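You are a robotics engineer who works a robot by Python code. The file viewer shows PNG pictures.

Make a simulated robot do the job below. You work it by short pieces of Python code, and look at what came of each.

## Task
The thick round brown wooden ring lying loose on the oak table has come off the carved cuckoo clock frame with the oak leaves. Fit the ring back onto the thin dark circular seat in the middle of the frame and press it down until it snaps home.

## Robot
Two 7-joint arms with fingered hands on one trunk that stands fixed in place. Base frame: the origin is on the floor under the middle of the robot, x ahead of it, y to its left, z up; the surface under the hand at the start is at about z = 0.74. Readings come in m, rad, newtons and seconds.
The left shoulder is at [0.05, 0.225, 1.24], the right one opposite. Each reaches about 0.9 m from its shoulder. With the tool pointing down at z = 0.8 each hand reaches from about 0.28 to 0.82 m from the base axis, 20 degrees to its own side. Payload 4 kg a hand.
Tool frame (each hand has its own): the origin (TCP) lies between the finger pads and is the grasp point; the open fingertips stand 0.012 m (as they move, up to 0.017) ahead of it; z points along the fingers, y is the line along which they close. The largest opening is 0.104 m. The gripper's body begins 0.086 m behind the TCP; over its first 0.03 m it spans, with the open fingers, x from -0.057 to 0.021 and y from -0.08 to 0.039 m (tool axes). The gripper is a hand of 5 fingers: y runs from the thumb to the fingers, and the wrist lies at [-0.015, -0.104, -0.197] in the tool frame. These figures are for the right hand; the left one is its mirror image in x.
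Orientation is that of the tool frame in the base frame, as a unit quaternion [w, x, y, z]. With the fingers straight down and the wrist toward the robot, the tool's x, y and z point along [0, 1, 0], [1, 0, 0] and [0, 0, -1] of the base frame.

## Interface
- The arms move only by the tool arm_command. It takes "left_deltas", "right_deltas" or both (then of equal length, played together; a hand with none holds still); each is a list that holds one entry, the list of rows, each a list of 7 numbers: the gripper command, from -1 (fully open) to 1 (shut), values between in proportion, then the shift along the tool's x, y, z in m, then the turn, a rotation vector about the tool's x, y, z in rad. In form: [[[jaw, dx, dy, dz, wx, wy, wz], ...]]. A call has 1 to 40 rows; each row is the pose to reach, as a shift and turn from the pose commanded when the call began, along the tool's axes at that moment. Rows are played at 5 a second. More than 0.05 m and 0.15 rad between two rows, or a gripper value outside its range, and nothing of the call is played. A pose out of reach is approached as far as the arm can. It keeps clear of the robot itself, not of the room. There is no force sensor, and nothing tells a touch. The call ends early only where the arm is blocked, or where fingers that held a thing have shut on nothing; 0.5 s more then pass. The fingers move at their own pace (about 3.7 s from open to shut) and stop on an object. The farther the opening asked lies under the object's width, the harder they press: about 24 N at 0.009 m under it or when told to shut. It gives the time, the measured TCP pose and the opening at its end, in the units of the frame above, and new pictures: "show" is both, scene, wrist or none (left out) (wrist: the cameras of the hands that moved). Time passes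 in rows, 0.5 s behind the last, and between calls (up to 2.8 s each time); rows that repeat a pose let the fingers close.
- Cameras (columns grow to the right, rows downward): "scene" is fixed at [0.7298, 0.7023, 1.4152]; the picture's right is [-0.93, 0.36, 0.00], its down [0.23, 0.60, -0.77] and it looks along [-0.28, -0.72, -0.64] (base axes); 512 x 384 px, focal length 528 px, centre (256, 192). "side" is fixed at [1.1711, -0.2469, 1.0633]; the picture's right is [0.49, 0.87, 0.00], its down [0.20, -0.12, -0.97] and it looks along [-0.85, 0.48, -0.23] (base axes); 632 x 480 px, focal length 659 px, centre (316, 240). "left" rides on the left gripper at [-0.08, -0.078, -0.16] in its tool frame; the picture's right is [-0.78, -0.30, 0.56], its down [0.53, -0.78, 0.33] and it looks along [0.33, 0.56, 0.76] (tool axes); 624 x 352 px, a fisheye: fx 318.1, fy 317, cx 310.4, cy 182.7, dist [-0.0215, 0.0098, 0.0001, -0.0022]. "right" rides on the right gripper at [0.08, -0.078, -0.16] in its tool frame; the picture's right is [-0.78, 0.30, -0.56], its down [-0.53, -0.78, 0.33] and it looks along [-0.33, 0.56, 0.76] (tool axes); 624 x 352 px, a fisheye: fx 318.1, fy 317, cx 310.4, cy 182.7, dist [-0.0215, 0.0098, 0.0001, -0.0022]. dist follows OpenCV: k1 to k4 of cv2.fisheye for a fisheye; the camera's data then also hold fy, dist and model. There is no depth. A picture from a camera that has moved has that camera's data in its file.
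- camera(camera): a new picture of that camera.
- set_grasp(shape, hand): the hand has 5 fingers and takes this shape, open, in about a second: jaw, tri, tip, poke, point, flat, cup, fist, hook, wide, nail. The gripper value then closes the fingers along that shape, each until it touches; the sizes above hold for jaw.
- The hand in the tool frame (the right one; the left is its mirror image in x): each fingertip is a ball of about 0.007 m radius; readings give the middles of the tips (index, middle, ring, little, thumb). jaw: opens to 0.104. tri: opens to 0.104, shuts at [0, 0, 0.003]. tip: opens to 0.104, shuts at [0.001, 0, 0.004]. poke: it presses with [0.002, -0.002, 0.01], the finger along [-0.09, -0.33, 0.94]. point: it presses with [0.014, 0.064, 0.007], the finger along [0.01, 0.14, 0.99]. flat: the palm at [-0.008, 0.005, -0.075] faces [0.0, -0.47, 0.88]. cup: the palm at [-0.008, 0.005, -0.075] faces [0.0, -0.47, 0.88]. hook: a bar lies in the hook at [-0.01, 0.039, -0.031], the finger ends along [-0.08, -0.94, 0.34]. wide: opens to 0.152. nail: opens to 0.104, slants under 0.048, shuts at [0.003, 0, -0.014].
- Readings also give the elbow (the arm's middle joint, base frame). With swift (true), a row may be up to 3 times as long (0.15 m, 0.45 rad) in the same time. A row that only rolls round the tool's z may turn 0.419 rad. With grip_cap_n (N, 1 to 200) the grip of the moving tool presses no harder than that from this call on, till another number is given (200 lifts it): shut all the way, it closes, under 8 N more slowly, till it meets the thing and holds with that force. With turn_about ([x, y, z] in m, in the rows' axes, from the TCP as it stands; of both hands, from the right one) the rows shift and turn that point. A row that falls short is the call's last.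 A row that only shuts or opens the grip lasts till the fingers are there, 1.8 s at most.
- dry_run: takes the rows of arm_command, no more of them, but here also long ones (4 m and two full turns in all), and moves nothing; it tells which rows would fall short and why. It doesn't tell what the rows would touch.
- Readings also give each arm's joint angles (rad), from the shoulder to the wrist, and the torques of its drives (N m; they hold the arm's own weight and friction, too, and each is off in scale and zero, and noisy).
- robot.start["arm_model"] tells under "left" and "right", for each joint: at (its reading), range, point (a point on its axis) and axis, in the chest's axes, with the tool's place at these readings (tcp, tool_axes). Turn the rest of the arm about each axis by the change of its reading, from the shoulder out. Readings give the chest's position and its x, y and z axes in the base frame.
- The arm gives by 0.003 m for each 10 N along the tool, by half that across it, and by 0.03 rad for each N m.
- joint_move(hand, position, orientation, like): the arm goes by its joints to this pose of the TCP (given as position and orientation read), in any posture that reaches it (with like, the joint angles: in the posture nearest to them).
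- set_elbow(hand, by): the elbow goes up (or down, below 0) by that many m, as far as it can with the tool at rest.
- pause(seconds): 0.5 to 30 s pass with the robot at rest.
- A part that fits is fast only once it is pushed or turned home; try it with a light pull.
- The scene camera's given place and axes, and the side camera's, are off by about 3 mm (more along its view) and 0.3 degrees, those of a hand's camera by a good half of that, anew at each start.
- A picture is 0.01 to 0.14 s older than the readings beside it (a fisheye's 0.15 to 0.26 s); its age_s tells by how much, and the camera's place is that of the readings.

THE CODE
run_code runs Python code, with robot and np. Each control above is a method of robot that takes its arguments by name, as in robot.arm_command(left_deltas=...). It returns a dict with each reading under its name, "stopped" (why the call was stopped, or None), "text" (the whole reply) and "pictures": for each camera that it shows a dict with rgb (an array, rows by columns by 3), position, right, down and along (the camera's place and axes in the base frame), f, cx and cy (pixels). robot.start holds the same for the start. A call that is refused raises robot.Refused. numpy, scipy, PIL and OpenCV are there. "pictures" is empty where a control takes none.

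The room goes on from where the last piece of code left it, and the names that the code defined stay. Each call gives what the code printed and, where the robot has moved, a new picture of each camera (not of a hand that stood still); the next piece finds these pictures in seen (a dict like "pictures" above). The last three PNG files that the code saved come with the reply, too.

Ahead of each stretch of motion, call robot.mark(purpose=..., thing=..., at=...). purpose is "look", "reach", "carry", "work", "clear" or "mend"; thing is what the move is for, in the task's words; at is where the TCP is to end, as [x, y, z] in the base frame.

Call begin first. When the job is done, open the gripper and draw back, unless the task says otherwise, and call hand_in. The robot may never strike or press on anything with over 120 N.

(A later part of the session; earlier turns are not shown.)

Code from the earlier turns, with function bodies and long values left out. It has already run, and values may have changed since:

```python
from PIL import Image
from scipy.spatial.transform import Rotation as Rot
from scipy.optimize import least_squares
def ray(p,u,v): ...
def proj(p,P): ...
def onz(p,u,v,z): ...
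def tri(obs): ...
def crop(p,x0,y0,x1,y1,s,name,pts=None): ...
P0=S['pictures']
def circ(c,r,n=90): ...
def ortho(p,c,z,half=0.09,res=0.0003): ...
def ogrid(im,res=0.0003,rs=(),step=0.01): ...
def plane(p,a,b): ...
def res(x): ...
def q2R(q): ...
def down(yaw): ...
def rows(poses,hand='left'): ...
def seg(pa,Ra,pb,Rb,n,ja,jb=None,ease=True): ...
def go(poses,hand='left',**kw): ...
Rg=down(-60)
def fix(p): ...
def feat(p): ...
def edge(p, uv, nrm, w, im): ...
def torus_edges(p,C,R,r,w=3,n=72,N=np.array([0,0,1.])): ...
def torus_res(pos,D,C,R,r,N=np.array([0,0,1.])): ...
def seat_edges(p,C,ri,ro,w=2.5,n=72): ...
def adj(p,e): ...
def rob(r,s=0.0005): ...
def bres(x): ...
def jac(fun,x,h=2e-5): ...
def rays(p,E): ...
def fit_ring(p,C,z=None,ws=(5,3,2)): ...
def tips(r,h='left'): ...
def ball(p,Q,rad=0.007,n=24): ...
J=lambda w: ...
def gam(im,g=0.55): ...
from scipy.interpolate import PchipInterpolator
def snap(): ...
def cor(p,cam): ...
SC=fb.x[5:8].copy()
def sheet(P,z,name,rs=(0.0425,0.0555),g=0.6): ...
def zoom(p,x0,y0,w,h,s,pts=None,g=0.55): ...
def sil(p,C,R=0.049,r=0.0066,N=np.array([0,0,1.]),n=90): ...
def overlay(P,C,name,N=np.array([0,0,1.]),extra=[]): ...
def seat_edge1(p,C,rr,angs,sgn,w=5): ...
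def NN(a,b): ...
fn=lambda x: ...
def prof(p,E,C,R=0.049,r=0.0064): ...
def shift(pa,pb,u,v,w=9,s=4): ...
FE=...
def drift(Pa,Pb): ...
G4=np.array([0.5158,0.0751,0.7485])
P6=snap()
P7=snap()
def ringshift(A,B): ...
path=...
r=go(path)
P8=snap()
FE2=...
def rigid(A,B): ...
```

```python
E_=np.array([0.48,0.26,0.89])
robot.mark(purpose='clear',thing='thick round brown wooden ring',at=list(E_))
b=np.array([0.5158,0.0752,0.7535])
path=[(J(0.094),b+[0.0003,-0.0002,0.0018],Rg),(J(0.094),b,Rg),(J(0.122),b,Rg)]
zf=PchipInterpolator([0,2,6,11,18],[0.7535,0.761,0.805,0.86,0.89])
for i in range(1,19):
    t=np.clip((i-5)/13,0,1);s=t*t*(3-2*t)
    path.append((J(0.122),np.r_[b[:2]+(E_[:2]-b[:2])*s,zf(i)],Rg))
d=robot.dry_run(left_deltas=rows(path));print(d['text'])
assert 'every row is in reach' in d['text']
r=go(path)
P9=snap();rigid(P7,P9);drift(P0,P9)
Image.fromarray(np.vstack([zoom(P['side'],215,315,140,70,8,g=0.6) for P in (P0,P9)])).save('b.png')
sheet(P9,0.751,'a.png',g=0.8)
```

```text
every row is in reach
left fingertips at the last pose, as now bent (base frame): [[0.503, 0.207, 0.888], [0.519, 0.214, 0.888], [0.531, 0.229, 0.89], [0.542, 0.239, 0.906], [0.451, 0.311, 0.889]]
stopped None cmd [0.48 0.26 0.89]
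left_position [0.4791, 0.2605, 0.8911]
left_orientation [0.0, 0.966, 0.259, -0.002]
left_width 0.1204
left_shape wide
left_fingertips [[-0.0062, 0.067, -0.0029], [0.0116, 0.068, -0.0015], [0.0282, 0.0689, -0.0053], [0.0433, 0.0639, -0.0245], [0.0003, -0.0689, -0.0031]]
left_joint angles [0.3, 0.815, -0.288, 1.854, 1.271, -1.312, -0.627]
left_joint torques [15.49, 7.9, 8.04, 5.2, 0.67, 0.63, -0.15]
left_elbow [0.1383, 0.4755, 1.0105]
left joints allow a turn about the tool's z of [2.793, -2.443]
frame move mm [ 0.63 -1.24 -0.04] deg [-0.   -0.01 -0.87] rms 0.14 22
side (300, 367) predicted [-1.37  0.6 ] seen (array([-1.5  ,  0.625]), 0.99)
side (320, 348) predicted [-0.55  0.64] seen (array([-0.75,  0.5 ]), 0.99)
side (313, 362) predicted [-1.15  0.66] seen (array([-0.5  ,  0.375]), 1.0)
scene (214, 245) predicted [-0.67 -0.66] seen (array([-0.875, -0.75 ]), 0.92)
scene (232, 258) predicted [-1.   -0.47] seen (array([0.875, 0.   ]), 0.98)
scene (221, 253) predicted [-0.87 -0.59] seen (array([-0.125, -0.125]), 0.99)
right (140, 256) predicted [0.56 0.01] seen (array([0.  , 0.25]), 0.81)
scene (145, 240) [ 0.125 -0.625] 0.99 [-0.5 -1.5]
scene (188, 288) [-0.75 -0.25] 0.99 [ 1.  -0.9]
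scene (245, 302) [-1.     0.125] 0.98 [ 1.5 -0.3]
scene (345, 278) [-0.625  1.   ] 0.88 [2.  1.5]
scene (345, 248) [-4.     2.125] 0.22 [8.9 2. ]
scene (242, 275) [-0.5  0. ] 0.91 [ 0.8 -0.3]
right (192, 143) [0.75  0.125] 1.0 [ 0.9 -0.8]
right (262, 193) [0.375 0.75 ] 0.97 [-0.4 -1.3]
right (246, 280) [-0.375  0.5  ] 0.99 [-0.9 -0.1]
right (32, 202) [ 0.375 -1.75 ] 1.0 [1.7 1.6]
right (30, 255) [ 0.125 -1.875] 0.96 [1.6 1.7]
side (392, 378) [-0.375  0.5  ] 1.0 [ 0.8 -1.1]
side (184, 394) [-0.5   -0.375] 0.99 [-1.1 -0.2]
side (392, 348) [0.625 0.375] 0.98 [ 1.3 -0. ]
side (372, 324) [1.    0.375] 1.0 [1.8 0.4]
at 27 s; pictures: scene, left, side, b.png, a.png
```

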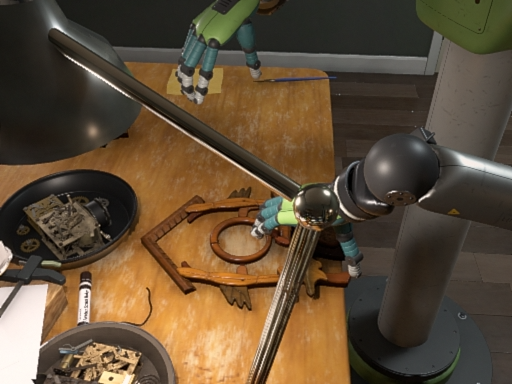

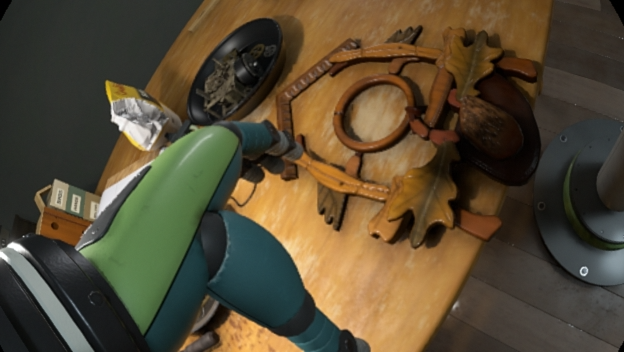

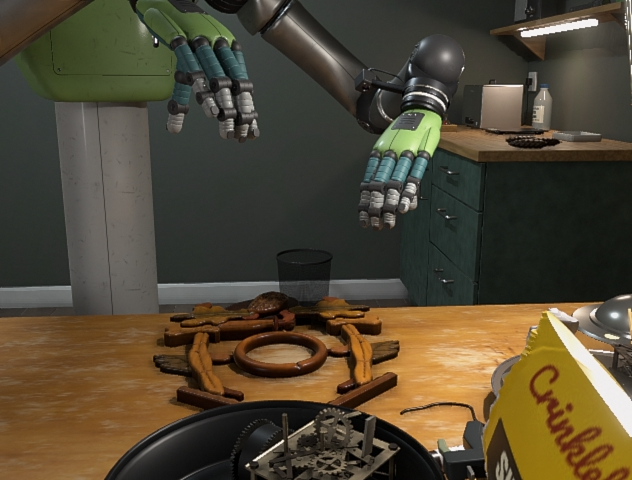

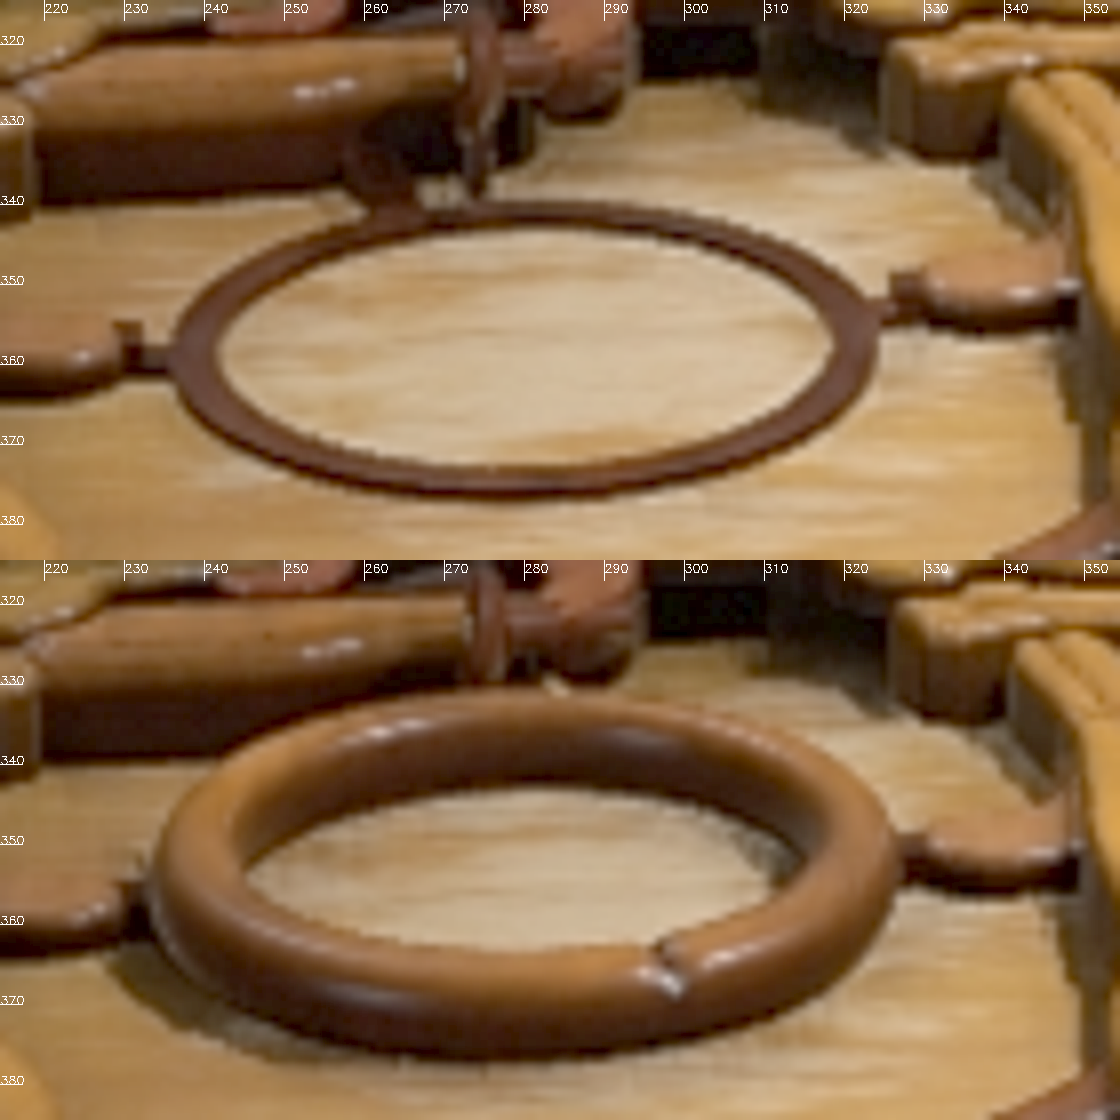

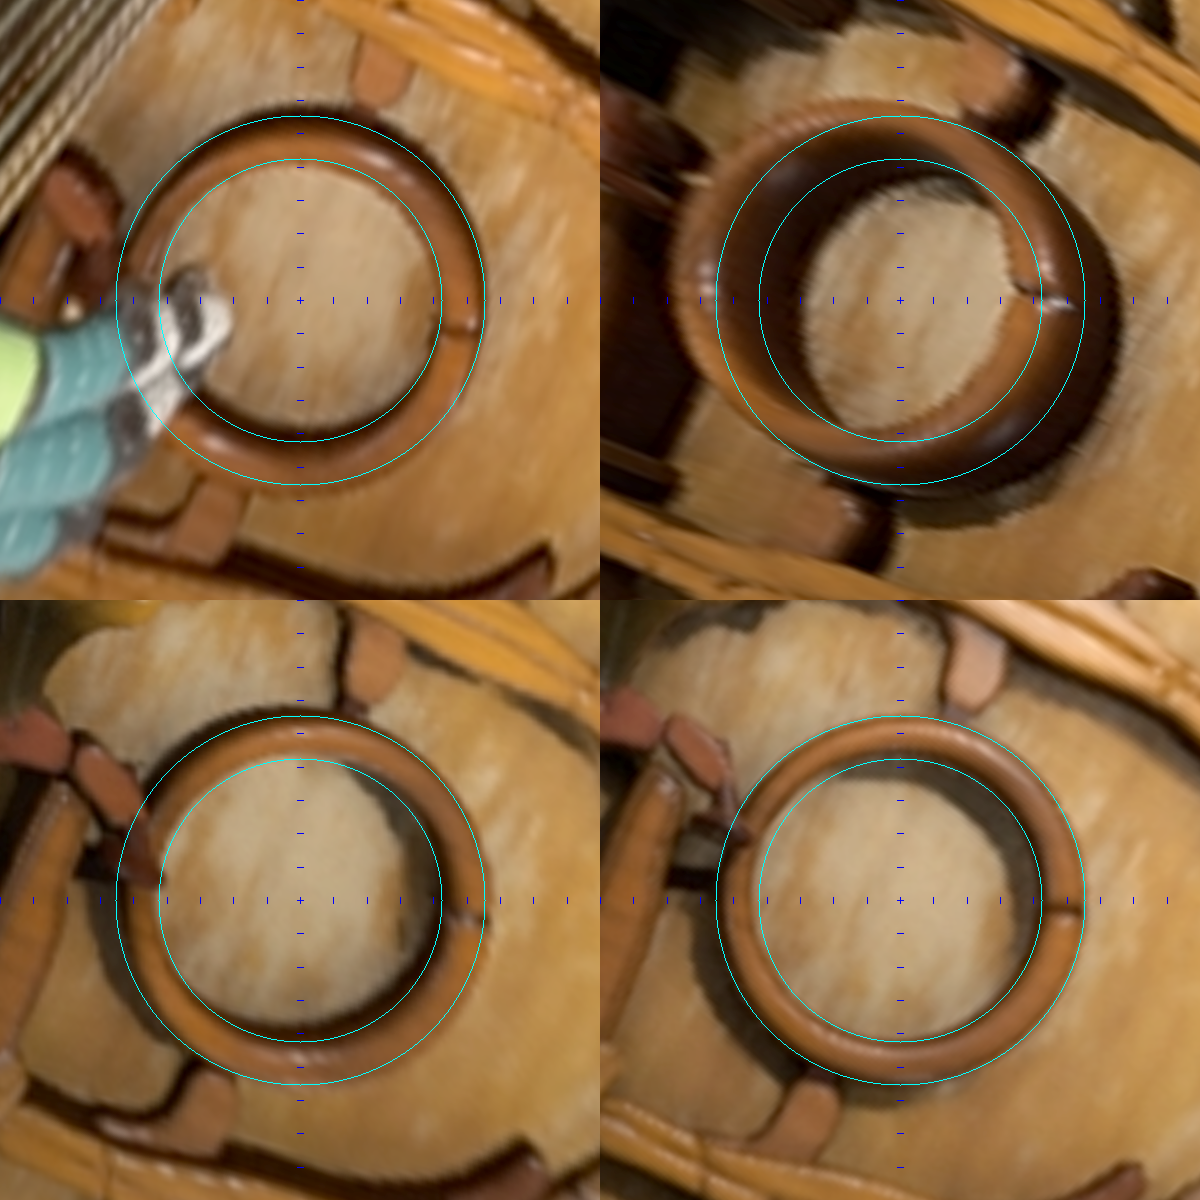

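Request:
hand_in()

```text
Handed in.
```

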